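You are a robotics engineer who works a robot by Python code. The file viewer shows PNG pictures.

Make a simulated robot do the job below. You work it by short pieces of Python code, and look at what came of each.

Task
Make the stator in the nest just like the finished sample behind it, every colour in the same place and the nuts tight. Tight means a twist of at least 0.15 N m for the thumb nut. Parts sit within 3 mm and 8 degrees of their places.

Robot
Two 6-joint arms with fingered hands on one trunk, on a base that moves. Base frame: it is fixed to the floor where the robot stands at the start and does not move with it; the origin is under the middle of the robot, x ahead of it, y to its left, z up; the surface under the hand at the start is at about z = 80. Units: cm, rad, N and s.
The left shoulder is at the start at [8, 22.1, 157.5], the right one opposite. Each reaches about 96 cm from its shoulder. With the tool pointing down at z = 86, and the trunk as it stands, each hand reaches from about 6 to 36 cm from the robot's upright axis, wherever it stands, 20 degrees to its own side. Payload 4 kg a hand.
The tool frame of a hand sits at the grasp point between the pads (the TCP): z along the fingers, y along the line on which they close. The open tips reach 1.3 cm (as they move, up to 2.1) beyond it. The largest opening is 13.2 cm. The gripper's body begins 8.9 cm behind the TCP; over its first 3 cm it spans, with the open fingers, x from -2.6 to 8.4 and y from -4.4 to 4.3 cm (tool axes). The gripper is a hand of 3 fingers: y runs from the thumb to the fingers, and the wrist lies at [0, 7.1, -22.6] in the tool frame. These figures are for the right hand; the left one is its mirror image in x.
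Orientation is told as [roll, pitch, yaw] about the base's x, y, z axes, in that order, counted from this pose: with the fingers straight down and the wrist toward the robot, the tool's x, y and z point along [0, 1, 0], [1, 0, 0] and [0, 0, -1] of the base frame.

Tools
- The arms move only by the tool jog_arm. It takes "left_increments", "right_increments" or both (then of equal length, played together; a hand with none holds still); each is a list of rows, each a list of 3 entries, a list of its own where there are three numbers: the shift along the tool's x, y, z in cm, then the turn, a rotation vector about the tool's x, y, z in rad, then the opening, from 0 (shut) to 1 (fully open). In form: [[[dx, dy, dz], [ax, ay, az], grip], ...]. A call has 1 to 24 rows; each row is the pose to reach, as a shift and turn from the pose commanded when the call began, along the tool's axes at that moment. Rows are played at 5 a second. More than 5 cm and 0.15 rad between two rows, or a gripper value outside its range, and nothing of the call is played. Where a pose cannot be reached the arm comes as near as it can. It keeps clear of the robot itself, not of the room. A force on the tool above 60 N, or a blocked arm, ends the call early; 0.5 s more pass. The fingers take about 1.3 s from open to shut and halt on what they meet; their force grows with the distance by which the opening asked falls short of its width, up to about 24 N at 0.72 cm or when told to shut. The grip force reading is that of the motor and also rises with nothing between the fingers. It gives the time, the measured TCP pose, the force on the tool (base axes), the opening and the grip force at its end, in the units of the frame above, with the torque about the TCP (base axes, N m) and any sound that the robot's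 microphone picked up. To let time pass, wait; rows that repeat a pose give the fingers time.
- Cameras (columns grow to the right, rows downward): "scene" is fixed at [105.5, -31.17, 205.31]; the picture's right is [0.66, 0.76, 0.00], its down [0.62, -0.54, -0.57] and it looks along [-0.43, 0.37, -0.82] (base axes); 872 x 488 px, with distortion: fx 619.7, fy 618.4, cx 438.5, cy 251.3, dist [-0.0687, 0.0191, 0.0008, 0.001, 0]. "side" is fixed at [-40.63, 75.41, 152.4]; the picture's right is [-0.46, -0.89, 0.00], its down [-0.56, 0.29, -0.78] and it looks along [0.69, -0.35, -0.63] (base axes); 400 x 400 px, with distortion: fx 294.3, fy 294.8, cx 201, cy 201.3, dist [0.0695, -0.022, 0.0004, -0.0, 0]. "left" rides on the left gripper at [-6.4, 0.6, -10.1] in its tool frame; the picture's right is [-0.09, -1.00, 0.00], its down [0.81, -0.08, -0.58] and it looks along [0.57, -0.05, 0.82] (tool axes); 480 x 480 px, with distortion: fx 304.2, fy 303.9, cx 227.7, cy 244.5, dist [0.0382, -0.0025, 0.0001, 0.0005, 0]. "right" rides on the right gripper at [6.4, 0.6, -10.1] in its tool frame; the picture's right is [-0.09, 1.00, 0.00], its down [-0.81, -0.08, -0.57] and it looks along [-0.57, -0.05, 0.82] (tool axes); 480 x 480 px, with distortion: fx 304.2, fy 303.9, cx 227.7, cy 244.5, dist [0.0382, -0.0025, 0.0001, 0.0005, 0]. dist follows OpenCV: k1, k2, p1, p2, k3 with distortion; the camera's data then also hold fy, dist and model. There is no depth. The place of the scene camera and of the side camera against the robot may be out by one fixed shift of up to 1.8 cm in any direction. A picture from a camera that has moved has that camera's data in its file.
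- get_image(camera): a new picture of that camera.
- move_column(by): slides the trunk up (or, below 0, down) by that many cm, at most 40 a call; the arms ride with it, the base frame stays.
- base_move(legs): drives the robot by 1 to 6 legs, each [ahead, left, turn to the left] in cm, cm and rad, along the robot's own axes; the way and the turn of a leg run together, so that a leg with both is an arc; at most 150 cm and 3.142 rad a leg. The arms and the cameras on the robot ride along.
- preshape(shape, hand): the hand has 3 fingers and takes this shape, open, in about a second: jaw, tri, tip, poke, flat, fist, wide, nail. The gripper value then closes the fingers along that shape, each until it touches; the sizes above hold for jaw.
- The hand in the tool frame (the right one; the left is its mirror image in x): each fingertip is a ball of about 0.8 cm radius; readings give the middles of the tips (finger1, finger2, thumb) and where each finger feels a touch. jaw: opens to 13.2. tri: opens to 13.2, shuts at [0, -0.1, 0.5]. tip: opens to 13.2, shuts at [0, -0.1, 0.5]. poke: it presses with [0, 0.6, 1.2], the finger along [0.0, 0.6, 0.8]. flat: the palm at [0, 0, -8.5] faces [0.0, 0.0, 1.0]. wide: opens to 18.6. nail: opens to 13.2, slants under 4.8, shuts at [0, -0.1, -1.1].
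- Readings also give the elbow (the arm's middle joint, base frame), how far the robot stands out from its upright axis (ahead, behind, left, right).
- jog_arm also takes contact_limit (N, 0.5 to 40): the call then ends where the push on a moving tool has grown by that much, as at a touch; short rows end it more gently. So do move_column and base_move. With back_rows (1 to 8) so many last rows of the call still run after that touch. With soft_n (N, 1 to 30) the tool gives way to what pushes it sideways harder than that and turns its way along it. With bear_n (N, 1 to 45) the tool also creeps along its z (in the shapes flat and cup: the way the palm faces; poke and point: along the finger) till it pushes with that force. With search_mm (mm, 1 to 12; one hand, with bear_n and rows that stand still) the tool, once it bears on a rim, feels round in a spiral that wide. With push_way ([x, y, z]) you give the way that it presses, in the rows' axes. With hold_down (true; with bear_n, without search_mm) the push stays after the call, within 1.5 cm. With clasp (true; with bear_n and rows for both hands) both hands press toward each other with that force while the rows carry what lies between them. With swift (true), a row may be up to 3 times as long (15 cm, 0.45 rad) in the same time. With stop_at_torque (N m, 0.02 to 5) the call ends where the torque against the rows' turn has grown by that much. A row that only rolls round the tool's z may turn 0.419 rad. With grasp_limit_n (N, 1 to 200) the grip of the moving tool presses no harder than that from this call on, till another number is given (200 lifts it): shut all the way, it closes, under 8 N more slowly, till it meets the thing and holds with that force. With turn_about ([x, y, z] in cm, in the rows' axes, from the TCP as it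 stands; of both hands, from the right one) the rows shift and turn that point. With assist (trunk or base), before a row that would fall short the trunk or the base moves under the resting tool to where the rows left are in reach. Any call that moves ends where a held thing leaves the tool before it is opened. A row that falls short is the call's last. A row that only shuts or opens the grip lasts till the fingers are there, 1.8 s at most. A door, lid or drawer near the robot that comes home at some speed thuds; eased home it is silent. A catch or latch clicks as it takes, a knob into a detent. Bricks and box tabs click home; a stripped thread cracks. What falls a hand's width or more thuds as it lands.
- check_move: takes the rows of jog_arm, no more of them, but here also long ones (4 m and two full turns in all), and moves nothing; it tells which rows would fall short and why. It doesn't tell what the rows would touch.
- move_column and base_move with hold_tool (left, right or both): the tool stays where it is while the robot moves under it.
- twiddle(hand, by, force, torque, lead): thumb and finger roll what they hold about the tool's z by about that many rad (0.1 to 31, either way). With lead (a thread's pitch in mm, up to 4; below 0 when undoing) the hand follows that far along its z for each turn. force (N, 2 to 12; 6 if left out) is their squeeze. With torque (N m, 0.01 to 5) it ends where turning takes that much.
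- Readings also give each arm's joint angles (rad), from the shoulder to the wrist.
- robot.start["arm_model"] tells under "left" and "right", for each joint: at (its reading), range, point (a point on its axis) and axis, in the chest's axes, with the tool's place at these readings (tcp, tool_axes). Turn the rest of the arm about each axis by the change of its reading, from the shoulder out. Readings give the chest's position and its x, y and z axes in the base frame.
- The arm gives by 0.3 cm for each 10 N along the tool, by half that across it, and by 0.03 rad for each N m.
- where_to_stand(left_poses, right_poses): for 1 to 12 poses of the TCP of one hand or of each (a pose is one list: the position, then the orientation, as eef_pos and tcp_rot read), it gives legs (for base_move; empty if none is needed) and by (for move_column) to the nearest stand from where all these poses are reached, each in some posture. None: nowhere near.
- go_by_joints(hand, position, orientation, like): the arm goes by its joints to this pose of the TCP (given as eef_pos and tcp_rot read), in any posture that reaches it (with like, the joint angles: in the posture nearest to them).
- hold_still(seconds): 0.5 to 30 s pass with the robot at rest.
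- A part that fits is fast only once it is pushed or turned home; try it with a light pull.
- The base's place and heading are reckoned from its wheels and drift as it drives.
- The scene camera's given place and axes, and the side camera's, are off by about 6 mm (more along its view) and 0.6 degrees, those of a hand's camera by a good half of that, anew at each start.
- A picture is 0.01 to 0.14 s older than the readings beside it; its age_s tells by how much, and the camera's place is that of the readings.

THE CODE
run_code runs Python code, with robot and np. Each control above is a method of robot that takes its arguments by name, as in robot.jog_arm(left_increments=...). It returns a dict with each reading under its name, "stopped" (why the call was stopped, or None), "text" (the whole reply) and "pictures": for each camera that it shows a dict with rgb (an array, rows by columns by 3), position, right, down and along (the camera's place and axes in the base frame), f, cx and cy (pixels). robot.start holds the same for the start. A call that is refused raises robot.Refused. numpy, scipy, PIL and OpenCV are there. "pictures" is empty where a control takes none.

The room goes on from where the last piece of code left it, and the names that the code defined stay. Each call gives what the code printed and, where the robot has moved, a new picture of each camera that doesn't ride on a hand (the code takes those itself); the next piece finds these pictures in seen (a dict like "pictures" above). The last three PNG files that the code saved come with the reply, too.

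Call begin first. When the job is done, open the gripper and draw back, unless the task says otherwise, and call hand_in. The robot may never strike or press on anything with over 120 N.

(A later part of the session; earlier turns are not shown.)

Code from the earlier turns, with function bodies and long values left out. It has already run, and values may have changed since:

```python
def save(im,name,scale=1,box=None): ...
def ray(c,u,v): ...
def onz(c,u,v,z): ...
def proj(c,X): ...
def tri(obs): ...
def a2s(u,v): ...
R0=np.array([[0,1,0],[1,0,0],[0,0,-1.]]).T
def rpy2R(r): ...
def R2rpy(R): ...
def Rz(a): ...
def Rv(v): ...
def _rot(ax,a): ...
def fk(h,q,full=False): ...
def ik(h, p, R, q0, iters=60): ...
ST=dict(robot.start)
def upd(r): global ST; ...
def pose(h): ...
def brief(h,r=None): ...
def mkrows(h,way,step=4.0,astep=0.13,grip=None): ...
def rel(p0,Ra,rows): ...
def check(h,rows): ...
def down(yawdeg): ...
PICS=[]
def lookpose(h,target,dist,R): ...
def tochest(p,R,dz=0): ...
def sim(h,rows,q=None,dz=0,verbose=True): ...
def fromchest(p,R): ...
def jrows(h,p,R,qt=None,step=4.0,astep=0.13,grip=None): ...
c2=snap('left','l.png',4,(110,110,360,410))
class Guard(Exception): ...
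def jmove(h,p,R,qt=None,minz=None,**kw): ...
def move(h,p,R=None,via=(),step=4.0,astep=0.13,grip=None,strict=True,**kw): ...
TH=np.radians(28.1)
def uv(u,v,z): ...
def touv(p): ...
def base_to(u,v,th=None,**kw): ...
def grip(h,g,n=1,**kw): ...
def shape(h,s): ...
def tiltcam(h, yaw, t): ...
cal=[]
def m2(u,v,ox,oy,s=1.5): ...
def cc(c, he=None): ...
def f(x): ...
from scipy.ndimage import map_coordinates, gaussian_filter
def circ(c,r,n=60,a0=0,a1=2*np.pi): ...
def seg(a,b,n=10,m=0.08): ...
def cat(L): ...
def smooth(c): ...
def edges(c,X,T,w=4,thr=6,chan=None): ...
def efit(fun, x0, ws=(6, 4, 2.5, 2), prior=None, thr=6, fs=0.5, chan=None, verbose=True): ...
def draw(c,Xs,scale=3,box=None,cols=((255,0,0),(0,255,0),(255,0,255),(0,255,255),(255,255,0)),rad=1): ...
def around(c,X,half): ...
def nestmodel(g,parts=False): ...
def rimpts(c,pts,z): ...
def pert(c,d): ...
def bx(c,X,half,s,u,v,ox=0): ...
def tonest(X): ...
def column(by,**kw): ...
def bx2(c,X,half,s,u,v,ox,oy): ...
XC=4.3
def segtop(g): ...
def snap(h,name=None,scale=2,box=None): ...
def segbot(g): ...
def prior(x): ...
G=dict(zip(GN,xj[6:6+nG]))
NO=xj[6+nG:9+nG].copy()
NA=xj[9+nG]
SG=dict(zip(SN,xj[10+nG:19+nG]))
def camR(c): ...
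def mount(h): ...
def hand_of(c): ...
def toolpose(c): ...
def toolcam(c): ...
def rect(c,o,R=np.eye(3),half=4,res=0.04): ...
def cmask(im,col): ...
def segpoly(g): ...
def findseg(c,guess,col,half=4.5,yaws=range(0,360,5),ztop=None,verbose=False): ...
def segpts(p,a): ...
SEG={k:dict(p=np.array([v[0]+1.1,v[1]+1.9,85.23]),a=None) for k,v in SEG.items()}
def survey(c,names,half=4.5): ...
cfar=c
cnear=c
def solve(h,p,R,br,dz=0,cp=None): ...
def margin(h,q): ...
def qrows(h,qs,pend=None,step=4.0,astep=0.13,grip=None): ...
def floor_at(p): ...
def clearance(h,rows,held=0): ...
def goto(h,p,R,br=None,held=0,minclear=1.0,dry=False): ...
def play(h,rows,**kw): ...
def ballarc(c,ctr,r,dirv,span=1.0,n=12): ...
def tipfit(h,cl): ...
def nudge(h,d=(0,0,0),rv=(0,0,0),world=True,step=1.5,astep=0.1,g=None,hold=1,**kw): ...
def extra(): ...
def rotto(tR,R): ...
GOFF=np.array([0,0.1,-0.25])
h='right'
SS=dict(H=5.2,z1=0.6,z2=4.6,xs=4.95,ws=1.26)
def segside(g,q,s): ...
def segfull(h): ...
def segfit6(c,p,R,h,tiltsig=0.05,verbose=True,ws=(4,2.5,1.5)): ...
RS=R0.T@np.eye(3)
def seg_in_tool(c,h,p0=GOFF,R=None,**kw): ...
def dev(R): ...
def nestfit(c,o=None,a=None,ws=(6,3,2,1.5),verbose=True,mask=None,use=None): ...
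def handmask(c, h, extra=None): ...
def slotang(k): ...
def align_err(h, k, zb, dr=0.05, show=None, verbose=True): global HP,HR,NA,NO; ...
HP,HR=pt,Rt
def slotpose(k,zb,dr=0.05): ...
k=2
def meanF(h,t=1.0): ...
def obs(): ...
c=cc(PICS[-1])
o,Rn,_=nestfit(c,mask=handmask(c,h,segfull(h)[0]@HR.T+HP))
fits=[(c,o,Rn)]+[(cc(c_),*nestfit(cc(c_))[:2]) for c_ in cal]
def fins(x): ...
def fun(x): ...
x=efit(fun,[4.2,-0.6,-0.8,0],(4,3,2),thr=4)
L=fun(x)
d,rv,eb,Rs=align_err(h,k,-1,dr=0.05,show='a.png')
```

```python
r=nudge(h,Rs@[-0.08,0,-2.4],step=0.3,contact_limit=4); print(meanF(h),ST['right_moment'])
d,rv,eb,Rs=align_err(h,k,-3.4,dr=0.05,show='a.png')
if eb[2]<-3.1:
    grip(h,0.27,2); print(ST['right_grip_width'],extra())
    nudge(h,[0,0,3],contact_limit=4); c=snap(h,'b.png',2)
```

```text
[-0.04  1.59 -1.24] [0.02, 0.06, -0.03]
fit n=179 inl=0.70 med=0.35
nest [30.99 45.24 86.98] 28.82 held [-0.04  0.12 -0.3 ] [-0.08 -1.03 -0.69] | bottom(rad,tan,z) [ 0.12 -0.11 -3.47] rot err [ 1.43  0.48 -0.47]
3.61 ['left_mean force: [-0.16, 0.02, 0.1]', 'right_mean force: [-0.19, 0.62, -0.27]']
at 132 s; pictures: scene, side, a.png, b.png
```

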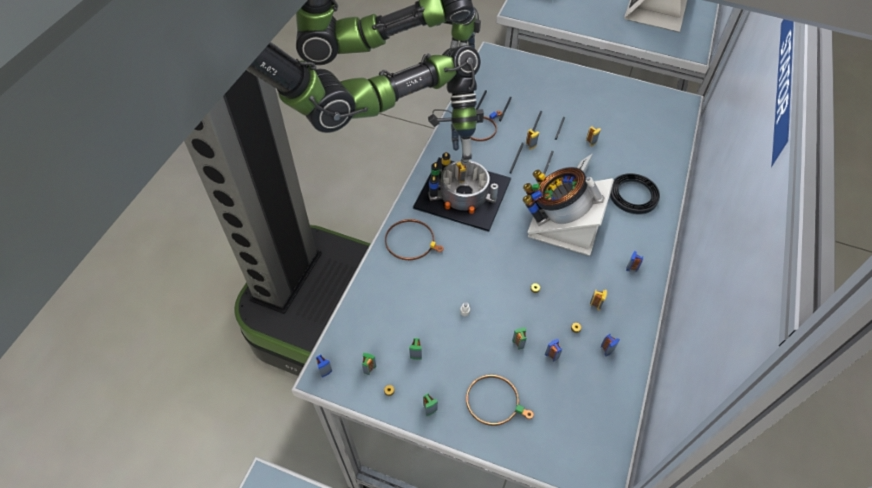

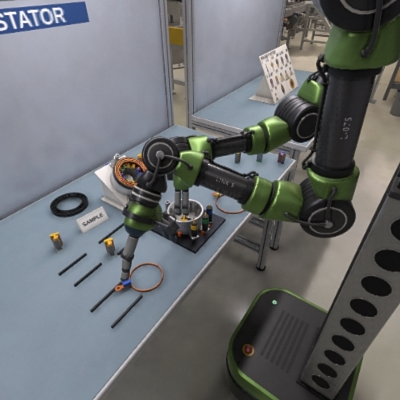

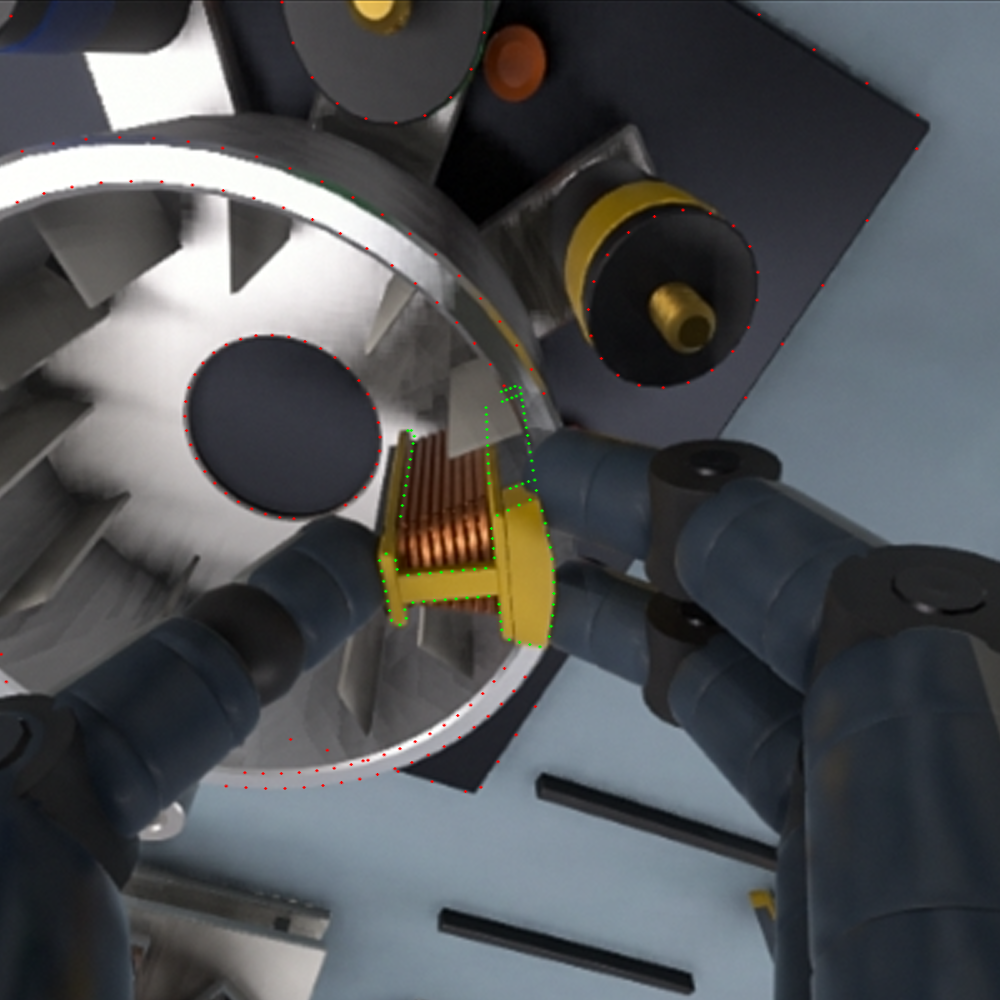

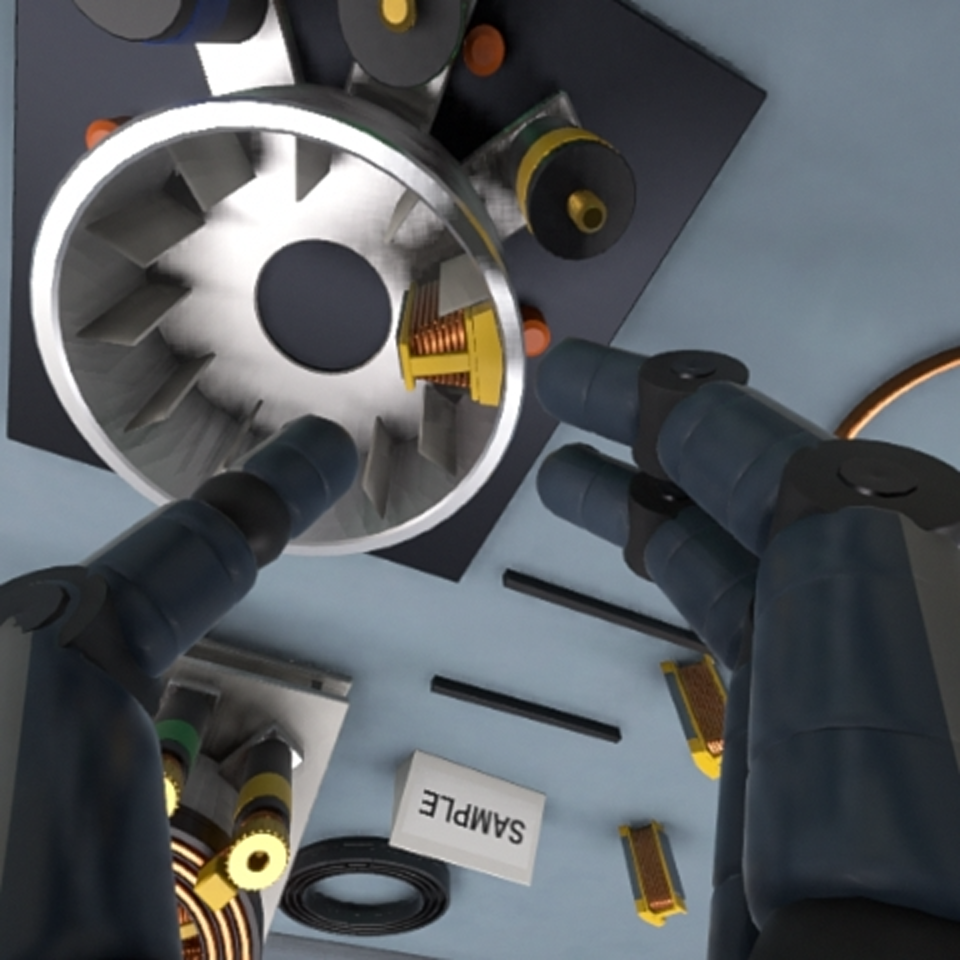

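```python
def seated(c,ks,cols=None,o=None,Rn=None):
    if o is None: o,Rn,_=nestfit(c,mask=handmask(c,hand_of(c)),verbose=False)
    X,T=segtop(SG); out=[]
    for k in ks:
        Rs=Rn@Rz(slotang(k))
        def fun(x): Rr=Rs@Rz(x[3]); return [(c,X@Rr.T+o+Rs@(np.array([XC,0,-0.15])+x[:3]),T@Rr.T)]
        x=efit(fun,np.zeros(4),(4,2.5,1.5),prior=lambda x:np.r_[x[:3]/0.3,x[3]/0.05]*0.3,verbose=False)
        print('slot',k,'rad,tan,z',x[:3]+[0,0,-0.15],'yaw %.1f'%np.degrees(x[3])); out.append(fun(x)[0][1])
    return out
c=cc(PICS[-1]); seated(c,[2])
t=toolcam(cc(PICS[-2]))
for px in [(328,187),(417,236)]:
    o_,d_=ray(t,*px); print(o_+d_*(2.1-o_[0])/d_[0])
print(PICS[-2]['tips'])
REV=False
def segfull(h): return cat([segtop(SG),segside(SG,SS,(1 if h=='right' else -1)*(-1 if REV else 1))])
def setgrasp(rev):
    global REV,RS,GOFF
    REV=rev; RS=R0.T@Rz(np.pi if rev else 0); GOFF=np.array([0,-0.05 if rev else 0.1,-0.15])
def pick(h,n,rev,br=None,hover=7.0,show='a.png'):
    global HP,HR
    setgrasp(rev); s=SEG[n]; col=n[0].upper(); R=Rz(s['a'])@RS.T
    goto(h,s['p']+[0,0,hover],R,br=br)
    for i,up in enumerate((3.5,1.8,0)):
        if i==0: nudge(h,g=0.36,hold=2)
        c=cc(snap(h)); p,a,sc=findseg(c,s['p'],col); tp,tR=toolpose(c)
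        if sc<0.6 or np.linalg.norm(p-s['p'])>(3 if i==0 else 0.6) or abs((a-s['a']+np.pi)%(2*np.pi)-np.pi)>0.2:
            save(draw(c,[segpts(p,a)],2),show); raise Guard('segment not where expected %s %.0f %.2f'%(p,np.degrees(a),sc))
        s['p'],s['a']=p,a; R=Rz(a)@RS.T
        r=nudge(h,p-R@GOFF-tp+[0,0,up],rotto(tR,R),**(dict(contact_limit=4) if up==0 else {}))
        if r['stopped']: raise Guard('touch on the way down')
    c=cc(snap(h)); pt,Rt=seg_in_tool(c,h,GOFF,verbose=False); print('before',pt,dev(Rt))
    if np.abs(pt-GOFF).max()>0.1:
        nudge(h,pt-GOFF,world=False); c=cc(snap(h)); pt,Rt=seg_in_tool(c,h,GOFF,verbose=False); print('before',pt,dev(Rt))
    grip(h,0.0,1,grasp_limit_n=10); nudge(h,[0,0,2.5]); 
    c=cc(snap(h)); HP,HR=seg_in_tool(c,h,pt,Rt,verbose=False); print('held',HP,dev(HR),'w',ST[h+'_grip_width'],'gf',ST[h+'_grip_force'],extra())
    save(draw(toolcam(c),segfull(h)[0]@HR.T+HP,3,(130,120,330,290)),show)
    if not 1.6<ST[h+'_grip_width']<3.0: raise Guard('bad grip')
def insert(h,k,zend=-3.4,show='b.png',gopen=0.26):
    d,rv,eb,Rs=align_err(h,k,0.4,dr=-0.18,verbose=False); print('hover',eb); nudge(h,d,rv)
    d,rv,eb,Rs=align_err(h,k,-0.25,dr=-0.18,verbose=False); print('hover',eb,'held',HP,dev(HR))
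    if np.abs(eb-[-0.18,0,0.4]).max()>0.15:
        nudge(h,d+[0,0,0.65],rv); d,rv,eb,Rs=align_err(h,k,-0.25,dr=-0.18,verbose=False); print('hover',eb)
        if np.abs(eb-[-0.18,0,0.4]).max()>0.2: align_err(h,k,0,show=show); raise Guard('not converging')
    nudge(h,d,rv,step=0.3)
    d,rv,eb,Rs=align_err(h,k,-0.28,dr=0.08,verbose=False); print('dip',eb); nudge(h,d,step=0.3)
    ok=False
    for tr,off in enumerate((0,0,0.07,-0.07,0.14,-0.14)):
        d,rv,eb,Rs=align_err(h,k,-0.28,dr=0.08,verbose=False)
        if abs(eb[1]-off)>0.04 or eb[0]<0.0: nudge(h,Rs@[max(0,0.08-eb[0]),off-eb[1],0])
        r=nudge(h,[0,0,-1.0-eb[2]],step=0.1,contact_limit=2.5); F=meanF(h,0.5)
        d,rv,e2,Rs=align_err(h,k,-1,verbose=False); print('try',tr,eb,'->',e2,'F',Rs.T@F)
        if not r['stopped'] and F[2]<0.3: ok=True; break
        nudge(h,[0,0,0.3])
    if not ok: align_err(h,k,0,show=show); raise Guard('did not enter')
    r=nudge(h,Rs@[-0.04,0,zend-e2[2]],step=0.3,contact_limit=4); F=meanF(h,0.5)
    d,rv,e3,Rs=align_err(h,k,zend,verbose=False,show=show); print('down',e3,'F',Rs.T@F,extra()[-1:])
    if e3[2]>-2.0: raise Guard('stuck high')
    if r['stopped']: nudge(h,[0,0,0.4])
    grip(h,gopen,2); print(extra()); nudge(h,[0,0,4],contact_limit=5)
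    c=cc(snap(h)); X=seated(c,[k]); save(draw(c,X,2,(0,0,480,360),rad=0.7),show)
def tonest_hover(h,k,br=None):
    p,R=slotpose(k,4.6); 
    try: goto(h,p,R,br=br,held=5,minclear=0.8)
    except Guard as e: raise
    p,R=slotpose(k,1.2); move(h,p,R)
def feas(h,p,yaw,zs,dz=0):
    out=[]
    for br in (1,-1):
        out.append(min(margin(h,solve(h,[p[0],p[1],z],down(yaw),br,dz)) for z in zs))
    return np.round(out,2)
for dz in (0,5,-8):
    print('dz',dz,'g1',feas(h,SEG['g1']['p'],154,(85,92),dz),'g3',feas(h,SEG['g3']['p'],122,(85,92),dz),'g2',feas(h,SEG['g2']['p'],135,(85,92),dz),'g4',feas(h,SEG['g4']['p'],171,(85,92),dz))
    print([ (k,y,list(feas(h,NO+Rz(NA+slotang(k))@[4.3,0,0],y,(88,96.5),dz))) for k,y in ((0,209),(11,239),(5,239),(6,209))])
```

```text
slot 2 rad,tan,z [0.1  0.29 0.55] yaw 0.4
[ 2.1   3.5  -1.39]
[ 2.1   4.74 -4.37]
[[ 1.28  1.91  0.51]
 [-1.27  1.93  0.52]
 [-0.03 -1.99  0.3 ]]
dz 0 g1 [-1 -1] g3 [0.44 0.44] g2 [0.57 0.57] g4 [-1.    0.18]
[(0, 209, [np.float64(0.62), np.float64(0.62)]), (11, 239, [np.float64(-1.0), np.float64(0.13)]), (5, 239, [np.float64(-1.0), np.float64(0.1)]), (6, 209, [np.float64(0.65), np.float64(0.65)])]
dz 5 g1 [-1 -1] g3 [0.44 0.44] g2 [0.57 0.57] g4 [-1.    0.23]
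[(0, 209, [np.float64(0.61), np.float64(0.61)]), (11, 239, [np.float64(-1.0), np.float64(0.16)]), (5, 239, [np.float64(-1.0), np.float64(0.12)]), (6, 209, [np.float64(0.66), np.float64(0.66)])]
dz -8 g1 [0.41 0.41] g3 [0.37 0.37] g2 [0.4 0.4] g4 [-1.    0.13]
[(0, 209, [np.float64(0.44), np.float64(0.44)]), (11, 239, [np.float64(-1.0), np.float64(0.09)]), (5, 239, [np.float64(-1.0), np.float64(0.06)]), (6, 209, [np.float64(0.55), np.float64(0.55)])]
at 132 s; pictures: none, as the robot has not moved
```

```python
cA=cc(PICS[-1])
nudge(h,[0,0,4],step=3)
R=tiltcam(h,209,35); goto(h,lookpose(h,NO,20,R),R); cB=cc(snap(h))
R=tiltcam(h,235,0); goto(h,lookpose(h,NO,24,R),R); cC=cc(snap(h))
def seated2(cl,ks,z0=-0.15,show=None,ws=(5,3,2,1.5)):
    F=[(c,*nestfit(c,mask=handmask(c,hand_of(c)),verbose=False)[:2]) for c in cl]; X,T=segtop(SG); out=[[] for c in cl]; res={}
    for k in ks:
        def fun(x):
            L=[]
            for c,o,Rn in F:
                Rs=Rn@Rz(slotang(k)); Rr=Rs@Rz(x[3]); L.append((c,X@Rr.T+o+Rs@(np.array([XC,0,0])+x[:3]),T@Rr.T))
            return L
        x=efit(fun,[0.05,0,z0,0],ws,prior=lambda x:np.r_[x[:2]/0.15,x[2]/1.0,x[3]/0.05]*0.3,verbose=False)
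        print('slot',k,'rad,tan,z',x[:3],'yaw %.1f'%np.degrees(x[3])); res[k]=x
        for o_,l in zip(out,fun(x)): o_.append(l[1])
    return out,res
out,res=seated2([cA,cB,cC],[2])
save(np.hstack([draw(c,o_,5,around(c,o_[0].mean(0),50),rad=0.9) for c,o_ in zip([cA,cB,cC],out)]),'a.png')
```

```text
slot 2 rad,tan,z [ 0.03  0.01 -0.06] yaw -0.2
at 137 s; pictures: scene, side, a.png
```

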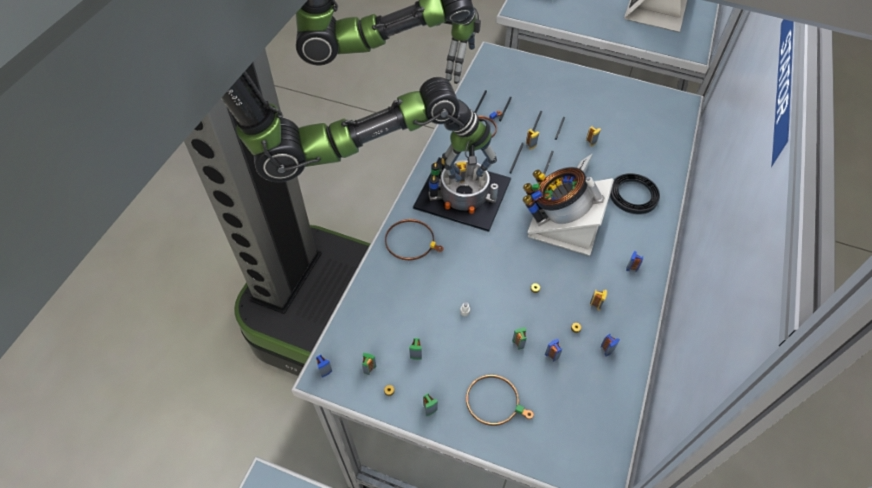

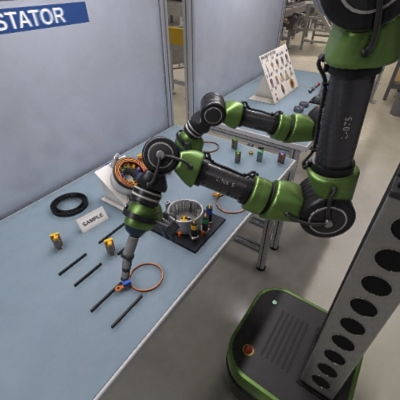

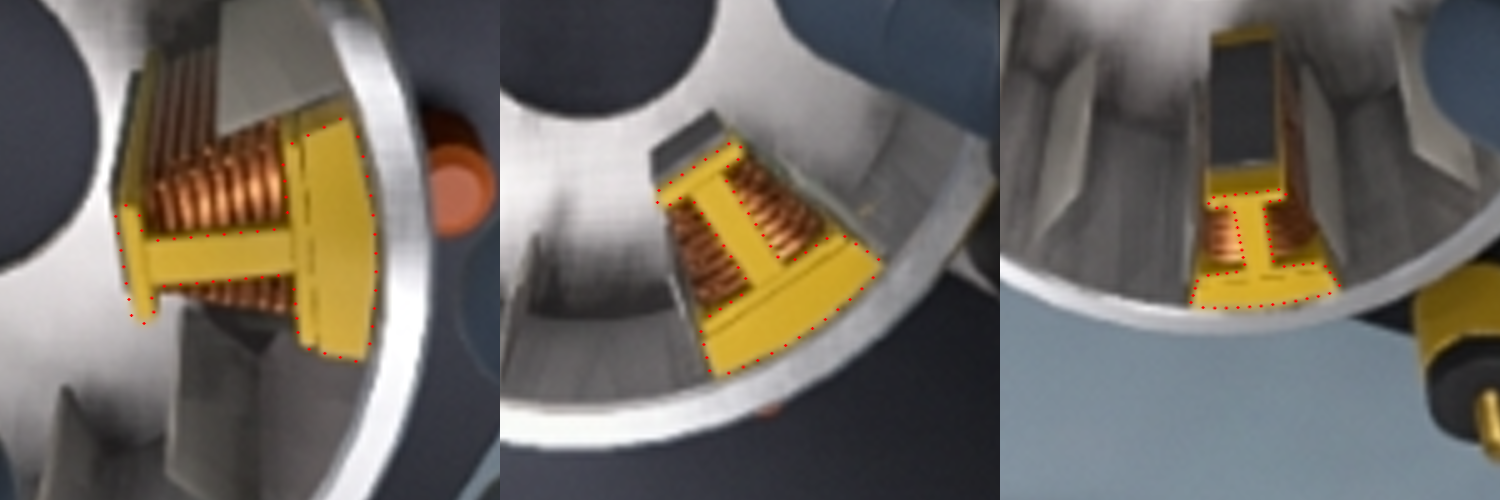

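```python
def seated(c,ks,**kw):
    o,Rn,_=nestfit(c,mask=handmask(c,hand_of(c)),verbose=False)
    X,T=segtop(SG); out=[]
    for k in ks:
        Rs=Rn@Rz(slotang(k))
        def fun(x): Rr=Rs@Rz(x[3]); return [(c,X@Rr.T+o+Rs@(np.array([XC+0.03,0,0])+x[:3]),T@Rr.T)]
        x=efit(fun,[0,0,-0.05,0],(4,2.5,1.5),prior=lambda x:np.r_[x[0]/0.05,x[1]/0.01,x[2]/1.0,x[3]/0.03]*0.3,verbose=False)
        print('slot',k,'rad,tan,z',x[:3],'yaw %.1f'%np.degrees(x[3])); out.append(fun(x)[0][1])
    return out
DONE={2:'y3'}
goto(h,uv(46,0,97),down(170))
pick(h,'g3',False,br=-1)
```

```text
before [ 0.05  0.14 -0.14] [ 0.15  0.43 -0.44]
held [ 0.06  0.   -0.2 ] [0.56 0.16 0.03] w 2.34 gf 10.3 ['right_touch: [[1.04, 1.25, 0.51], [-1.11, 1.22, 0.51], [-0.02, -1.42, 0.42]]']
at 150 s; pictures: scene, side, a.png
```

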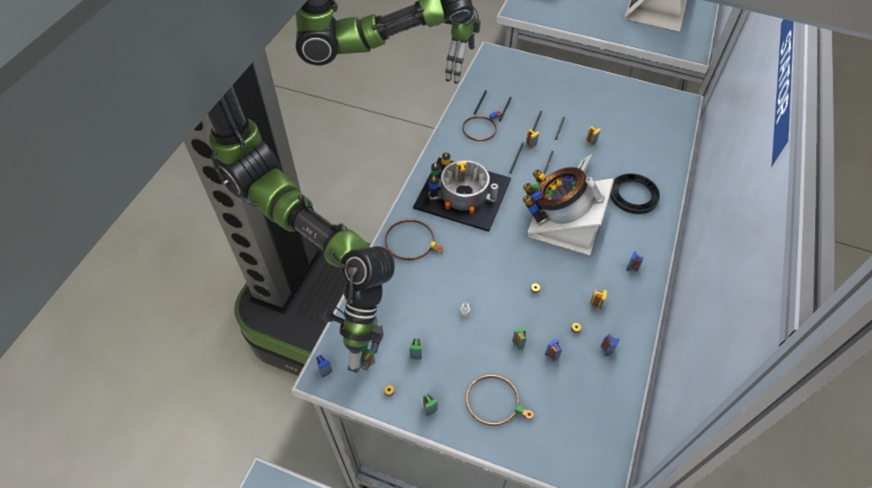

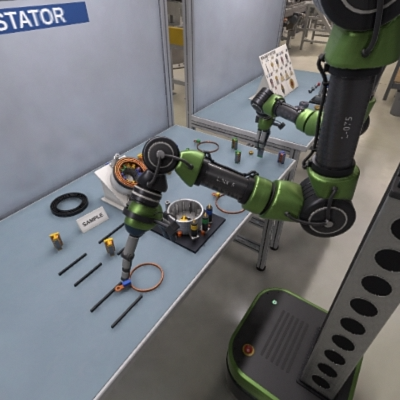

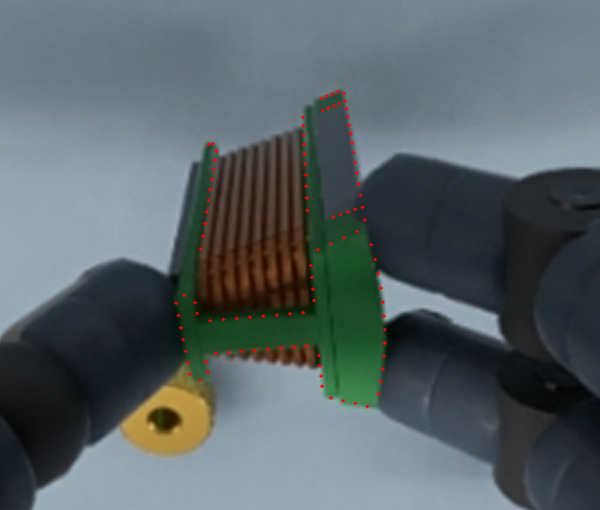

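```python
def lift(h,z=96.5):
    p,_=pose(h); nudge(h,[0,0,z-p[2]],step=3,hold=0)
lift(h); tonest_hover(h,0,br=-1); insert(h,0,zend=-2.8); DONE[0]='g3'
```

```text
hover [0.26 0.01 1.19]
hover [-0.2  -0.13  0.33] held [ 0.    0.   -0.15] [ 0.34  0.65 -0.73]
dip [-0.27 -0.22 -0.29]
try 0 [-0.05 -0.08 -0.27] -> [ 0.16 -0.05 -1.04] F [-1.04 -0.32 -0.79]
down [ 0.13 -0.21 -2.79] F [-1.2  -1.71  0.6 ] ['right_touch: [[1.19, 1.16, 0.49], [-1.13, 1.19, 0.58], [-0.01, -1.54, 0.46]]']
['left_mean force: [0.04, 0.05, -0.02]', 'right_mean force: [0.45, 0.75, -0.1]']
slot 0 rad,tan,z [-0.08 -0.01 -0.14] yaw -0.4
at 167 s; pictures: scene, side, b.png
```

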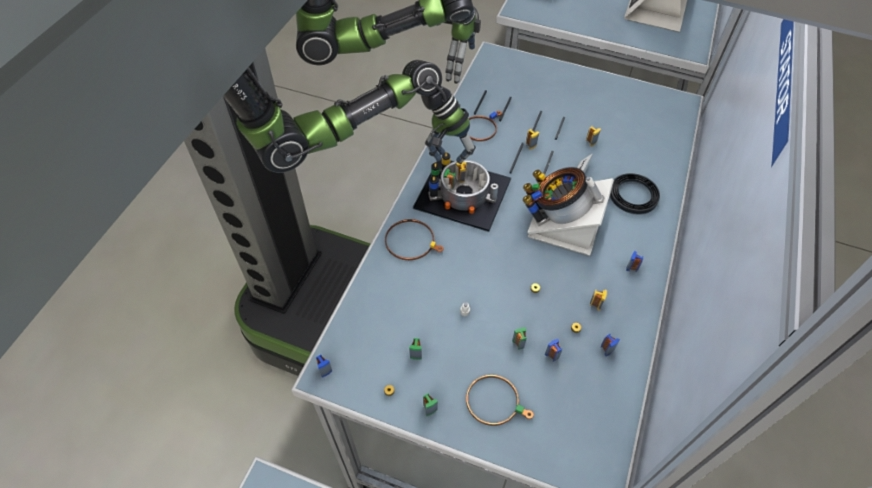

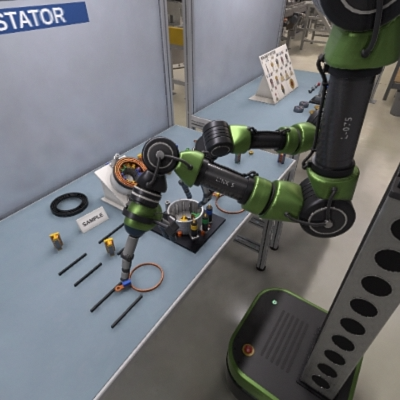

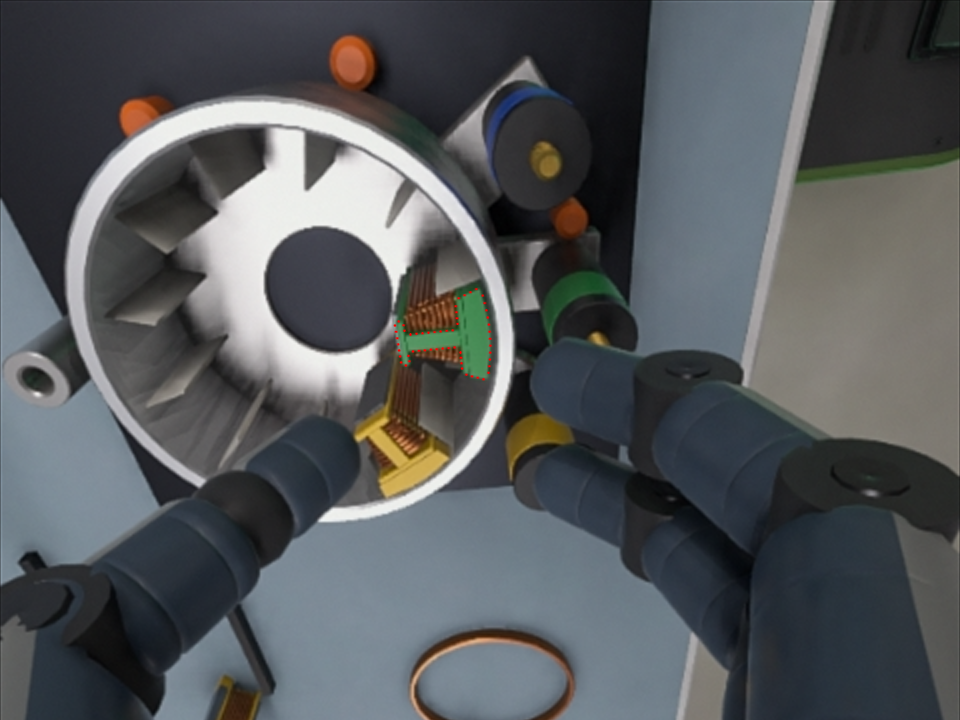

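```python
lift(h,96)
pick(h,'g2',True,br=-1)
```

```text
before [-0.03 -0.16 -0.08] [-0.33  0.33  0.24]
before [-0.01 -0.01 -0.2 ] [-0.34  0.23  0.3 ]
held [-0.05 -0.06 -0.26] [ 0.39 -0.5   2.3 ] w 2.2 gf 10.0 ['right_touch: [[0.64, 1.32, 0.48], [-0.74, 1.45, 0.52], [0.0, -1.34, 0.25]]']
at 180 s; pictures: scene, side, a.png
```

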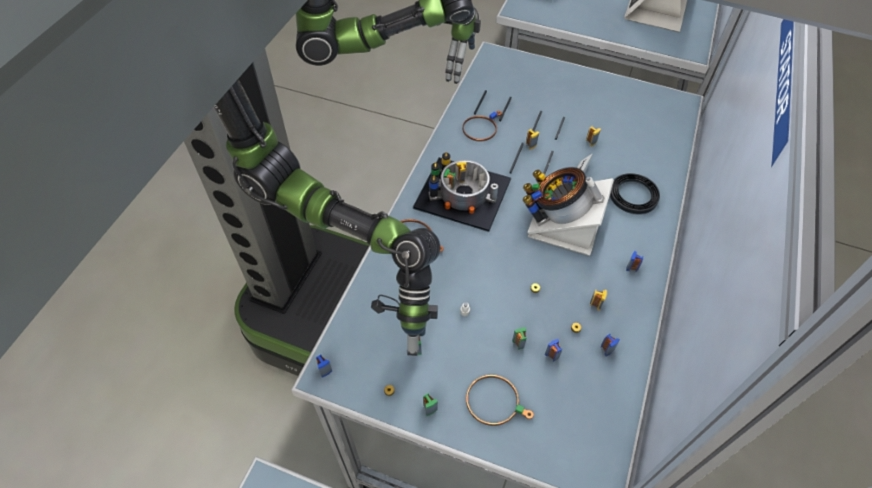

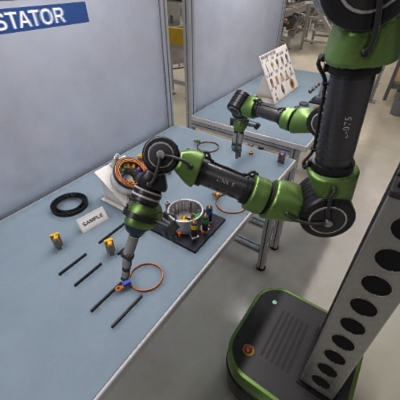

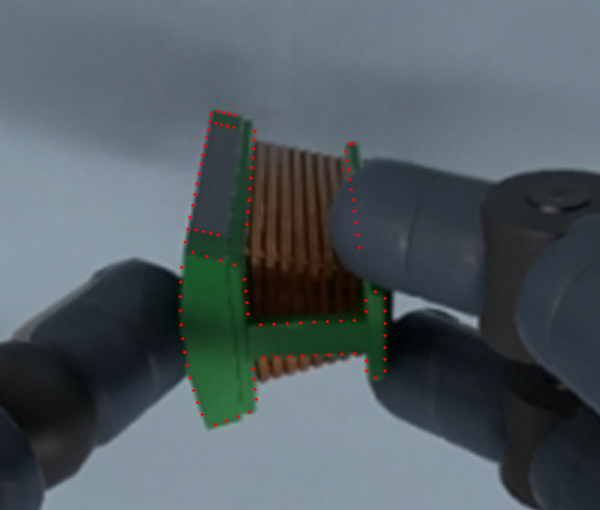

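```python
lift(h); tonest_hover(h,6,br=-1); insert(h,6); DONE[6]='g2'
```

```text
hover [ 0.24 -0.01  0.92]
hover [-0.15  0.06  0.54] held [-0.08 -0.08 -0.23] [ 0.31 -0.4   2.23]
dip [-0.17 -0.18 -0.14]
try 0 [ 0.12 -0.2  -0.32] -> [ 0.13  0.04 -0.98] F [-0.73  0.13 -0.6 ]
down [ 0.24  0.11 -3.34] F [-0.86 -1.44 -1.1 ] ['right_touch: [[0.66, 1.42, 0.52], [-0.77, 1.55, 0.56], [0.04, -1.29, 0.36]]']
['left_mean force: [0.03, 0.09, -0.1]', 'right_mean force: [0.35, -0.43, -0.21]']
slot 6 rad,tan,z [ 0.09 -0.05  0.17] yaw 0.2
at 197 s; pictures: scene, side, b.png
```

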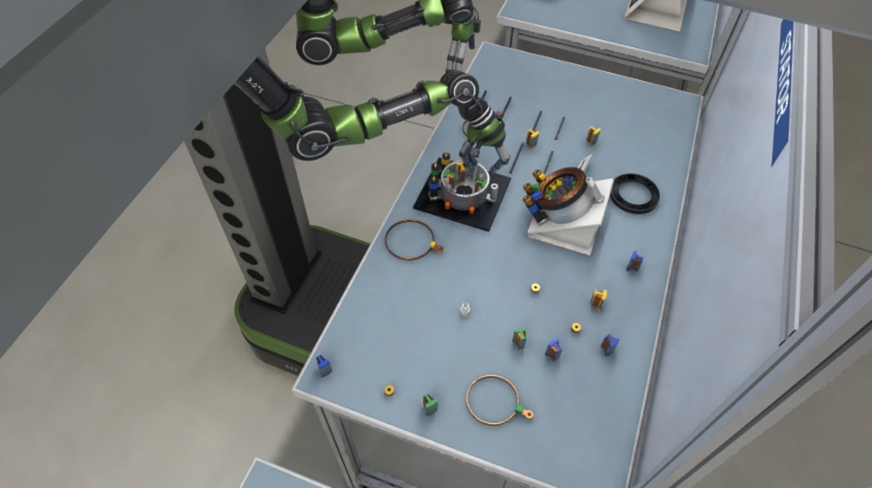

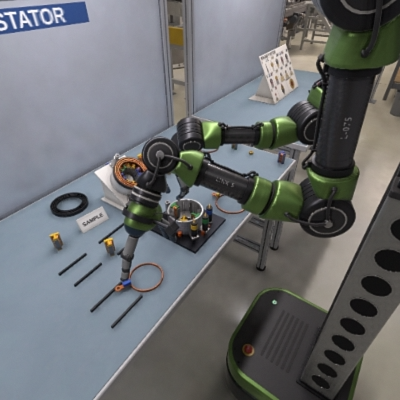

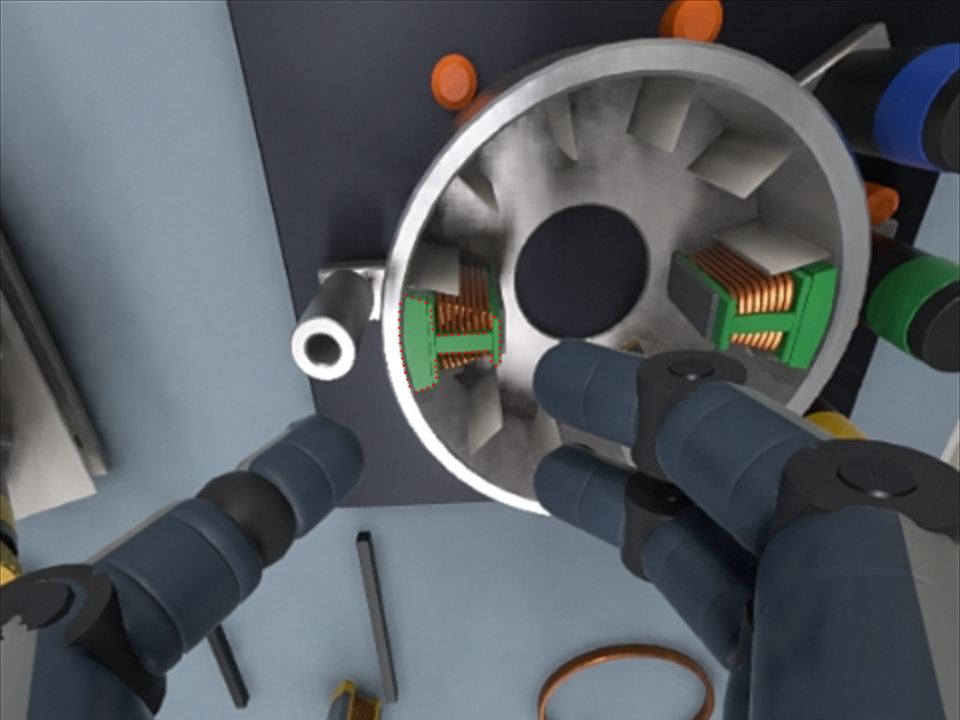

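```python
lift(h,96); goto(h,uv(48,-5,97),down(185))
pick(h,'g4',True,br=-1)
lift(h); goto(h,uv(48,-5,97),down(195),held=5); tonest_hover(h,5,br=-1); brief(h); insert(h,5); DONE[5]='g4'
```

```text
before [ 0.03  0.   -0.06] [-0.16  0.14 -0.12]
held [-0.04 -0.1  -0.07] [-0.07  0.7   1.65] w 2.23 gf 9.7 ['right_touch: [[0.61, 1.46, 0.37], [-0.72, 1.45, 0.52], [0.01, -1.34, 0.2]]']
right pos [33.28 48.76 93.16] rot [  -0.9    0.3 -119.3] F [-0.5, 0.0, -2.2] M [-0.02, -0.01, 0.03] w 2.24 gf 10.3 q [-0.75  0.28  0.    1.41 -0.12 -0.99 -2.93] stopped None
hover [0.22 0.22 1.03]
hover [-0.25 -0.06  0.31] held [-0.02 -0.1  -0.07] [ 0.32 -0.21  1.62]
dip [-0.31 -0.05 -0.23]
try 0 [ 0.15 -0.05 -0.32] -> [ 0.08  0.01 -0.88] F [-0.42  0.07 -1.41]
down [ 0.14  0.46 -3.51] F [-0.38  0.48 -0.98] ['right_touch: [[0.59, 1.41, 0.41], [-0.7, 1.37, 0.5], [0.01, -1.24, 0.32]]']
['left_mean force: [0.13, -0.1, 0.02]', 'right_mean force: [-0.23, -0.03, -0.36]']
slot 5 rad,tan,z [ 0.04 -0.24  0.53] yaw 0.2
at 229 s; pictures: scene, side, a.png, b.png
```

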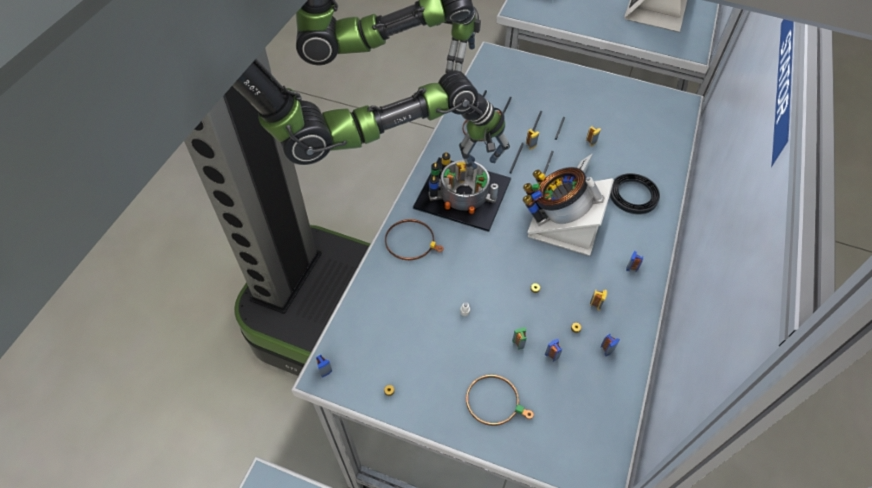

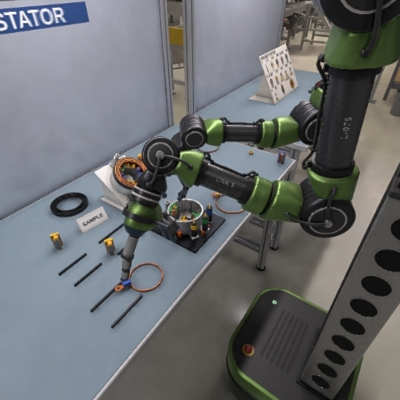

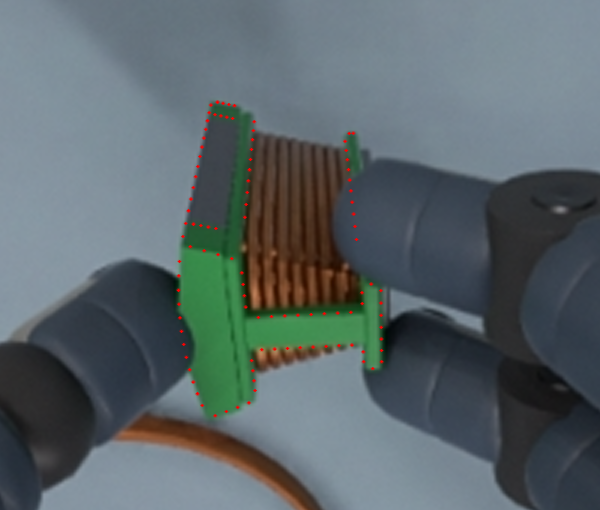

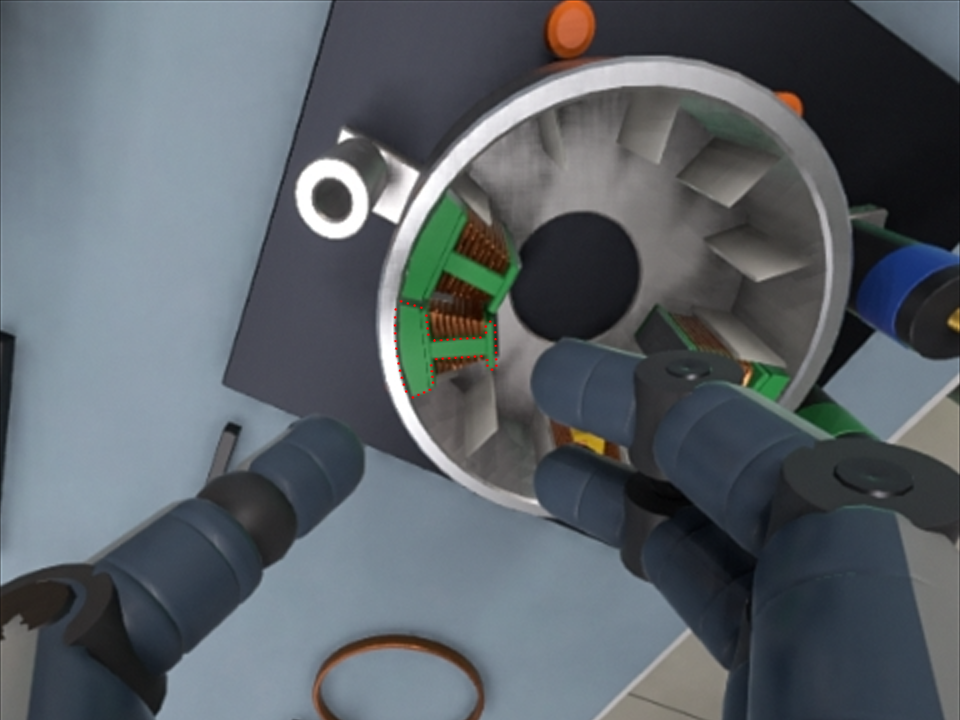

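```python
lift(h,97)
qL=np.array([0.75,-0.05,0,2.35,-0.3,-1.7,-2.0]); pL,RL=fromchest(*fk('left',qL)); print(touv(pL),RL[:,2])
rows=qrows('left',[qL]); print(clearance('left',rows)); play('left',rows); brief('left')
def chestat(u,v,z,th=TH):
    return uv(u+0.2,v-0.2,z),Rz(th)
def feas2(h,p,yaw,zs,u,v,cz,R=None):
    cp,CA=chestat(u,v,cz); out={}
    for br in (1,-1):
        qs=[solve(h,None,None,br,cp=(CA.T@(np.array([p[0],p[1],z])-cp),CA.T@(down(yaw) if R is None else R))) for z in zs]
        if all(q is not None for q in qs): out[int(np.sign(qs[0][6]))]=round(float(min(margin(h,q) for q in qs)),2)
    return out
def slotxy(k): return NO+Rz(NA+slotang(k))@[4.3,0,0]
for (u,v,cz) in [(14,12,146),(18,12,142),(18,16,140),(20,20,140)]:
    print((u,v,cz),{n:feas2(h,SEG[n]['p'],y,(85,91),u,v,cz) for n,y in (('g1',154),('b3',170),('y4',212),('b2',176),('b1',200))})
    print('   ',{k:feas2(h,slotxy(k),y,(88,96.5),u,v,cz) for k,y in ((11,239),(7,179),(1,179),(8,149),(8.0001,-31),(3,-61),(4,-91),(9,-61),(10,-91))})
```

```text
[ 41.16  60.32 111.43] [ 0.43  0.18 -0.89]
14.271589152284378
left pos [  7.69  72.59 111.28] rot [ 25.8 -10.2 -47.8] F [-0.9, 0.3, -0.6] M [0.0, 0.02, 0.02] w 13.18 gf 0.1 q [ 0.77 -0.06  0.    2.37 -0.29 -1.7  -2.01] stopped None
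(14, 12, 146) {'g1': {-1: 0.63}, 'b3': {-1: 0.63}, 'y4': {}, 'b2': {}, 'b1': {}}
    {11: {-1: 0.33}, 7: {-1: 0.2}, 1: {-1: 0.08}, 8: {}, 8.0001: {1: 0.22}, 3: {1: 0.51}, 4: {1: 0.0}, 9: {1: 0.4}, 10: {1: 0.03}}
(18, 12, 142) {'g1': {-1: 0.49}, 'b3': {-1: 0.59}, 'y4': {-1: 0.09}, 'b2': {-1: 0.18}, 'b1': {}}
    {11: {-1: 0.32}, 7: {-1: 0.06}, 1: {}, 8: {}, 8.0001: {1: 0.15}, 3: {1: 0.39}, 4: {}, 9: {1: 0.34}, 10: {}}
(18, 16, 140) {'g1': {-1: 0.49}, 'b3': {-1: 0.5}, 'y4': {-1: 0.0}, 'b2': {-1: 0.38}, 'b1': {}}
    {11: {-1: 0.23}, 7: {-1: 0.03}, 1: {}, 8: {}, 8.0001: {1: 0.05}, 3: {1: 0.41}, 4: {}, 9: {1: 0.28}, 10: {}}
(20, 20, 140) {'g1': {-1: 0.52}, 'b3': {-1: 0.42}, 'y4': {}, 'b2': {-1: 0.49}, 'b1': {-1: 0.17}}
    {11: {-1: 0.1}, 7: {-1: 0.02}, 1: {}, 8: {}, 8.0001: {1: 0.01}, 3: {1: 0.33}, 4: {}, 9: {1: 0.16}, 10: {1: 0.03}}
at 232 s; pictures: scene, side
```

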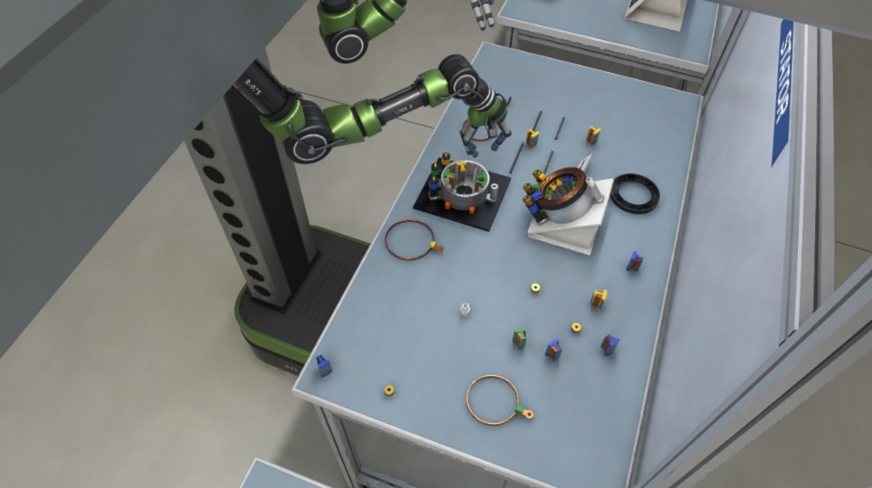

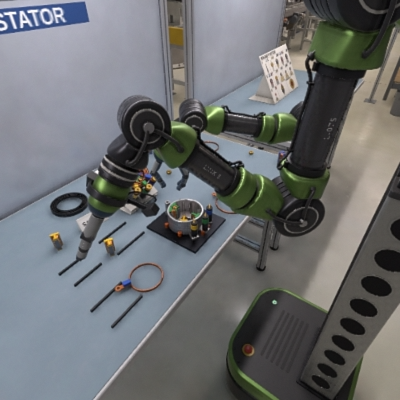

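```python
def gradmap(c):
    im=smooth(c); g=np.sqrt(sum(np.gradient(im[i],axis=0)**2+np.gradient(im[i],axis=1)**2 for i in range(3)))
    return gaussian_filter(np.minimum(g,30),1.5)
def relocate(c,mask=None,rng=2.0,dyaw=(0,),use=None,shift=True):
    global NO,NA
    L=nestmodel(G,True); X,T=cat([L[i] for i in range(12) if use is None or i in use or i>=8]); gm=gradmap(c)
    if mask is not None: gm=np.where(mask,np.median(gm),gm)
    best=(-1,)
    for da in dyaw:
        A=X@Rz(NA+da).T+NO
        for dx in np.arange(-rng,rng+.01,0.125):
            for dy in np.arange(-rng,rng+.01,0.125):
                p=proj(c,A+[dx,dy,0]); sc=map_coordinates(gm,[p[:,1],p[:,0]],order=1,cval=np.median(gm[::8,::8])).mean()
                if sc>best[0]: best=(sc,dx,dy,da)
    o,Rn,Xn=nestfit(c,NO+[best[1],best[2],0],NA+best[3],mask=mask,use=use); a=np.arctan2(Rn[1,0],Rn[0,0])
    o,Rn,Xn=nestfit(c,o,a,mask=mask,use=use,verbose=False); a=np.arctan2(Rn[1,0],Rn[0,0])
    print('nest moved',o-NO,'yaw %.2f'%np.degrees(a-NA))
    if shift:
        for D in (SEG,THINGS):
            for s in D.values():
                z=s['p'][2]; s['p']=o+Rz(a-NA)@(s['p']-NO); s['p'][2]=z
                if s.get('a') is not None: s['a']+=a-NA
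    NO,NA=o,a; return Xn
THINGS={}
for n,c_,px,z in [('nut1',cfar,(380/1.5,529/1.5),81),('nut2',cfar,(309/1.5,370/1.5),81),('nut3',cnear,(368/1.5,297/1.5),81),('plug',cnear,(118/1.5,537/1.5),80.8)]:
    THINGS[n]=dict(p=onz(c_,*px,z)); print(n,THINGS[n]['p'])
goto(h,uv(42,-3,100),down(190))
base_to(18,12); brief(h)
R=tiltcam(h,215,25); goto(h,lookpose(h,NO,24,R),R); c=cc(snap(h)); Xn=relocate(c,handmask(c,h),dyaw=(-0.015,0,0.015))
R=tiltcam(h,235,0); goto(h,lookpose(h,NO,23,R),R); c2=cc(snap(h))
out,res=seated2([c,c2],[0,2,5,6])
save(draw(c,[Xn]+out[0],2.5,(60,60,400,400),rad=0.8),'a.png')
```

```text
nut1 [63.55 38.12 81.  ]
nut2 [77.17 37.66 81.  ]
nut3 [61.62 -3.71 81.  ]
plug [57.51 21.45 80.8 ]
base uv [18.36 11.45] hd 28.0 None
right pos [52.39 24.47 99.58] rot [  -0.3   -0.5 -170. ] F [0.9, 0.2, 0.8] M [-0.06, 0.04, -0.01] w 3.44 gf 0.1 q [-0.36 -0.29  0.    2.25 -0.42 -1.39 -2.5 ] stopped None
Traceback (most recent call last):
  File "code50", line 30, in <module>
    R=tiltcam(h,215,25); goto(h,lookpose(h,NO,24,R),R); c=cc(snap(h)); Xn=relocate(c,handmask(c,h),dyaw=(-0.015,0,0.015))
                         ~~~~^^^^^^^^^^^^^^^^^^^^^^^^^
  File "code30", line 62, in goto
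    if (e>0.6 or ea>0.03): raise Guard('SHORT %.2f %.3f %s %s'%(e,ea,r['stopped'],[l for l in r['text'].split('\n') if 'reach' in l]))
                           ^^^^^^^^^^^^^^^^^^^^^^^^^^^^^^^^^^^^^^^^^^^^^^^^^^^^^^^^^^^^^^^^^^^^^^^^^^^^^^^^^^^^^^^^^^^^^^^^^^^^^^^^^^^
Guard: SHORT 0.68 0.006 None []
at 237 s; pictures: scene, side
```

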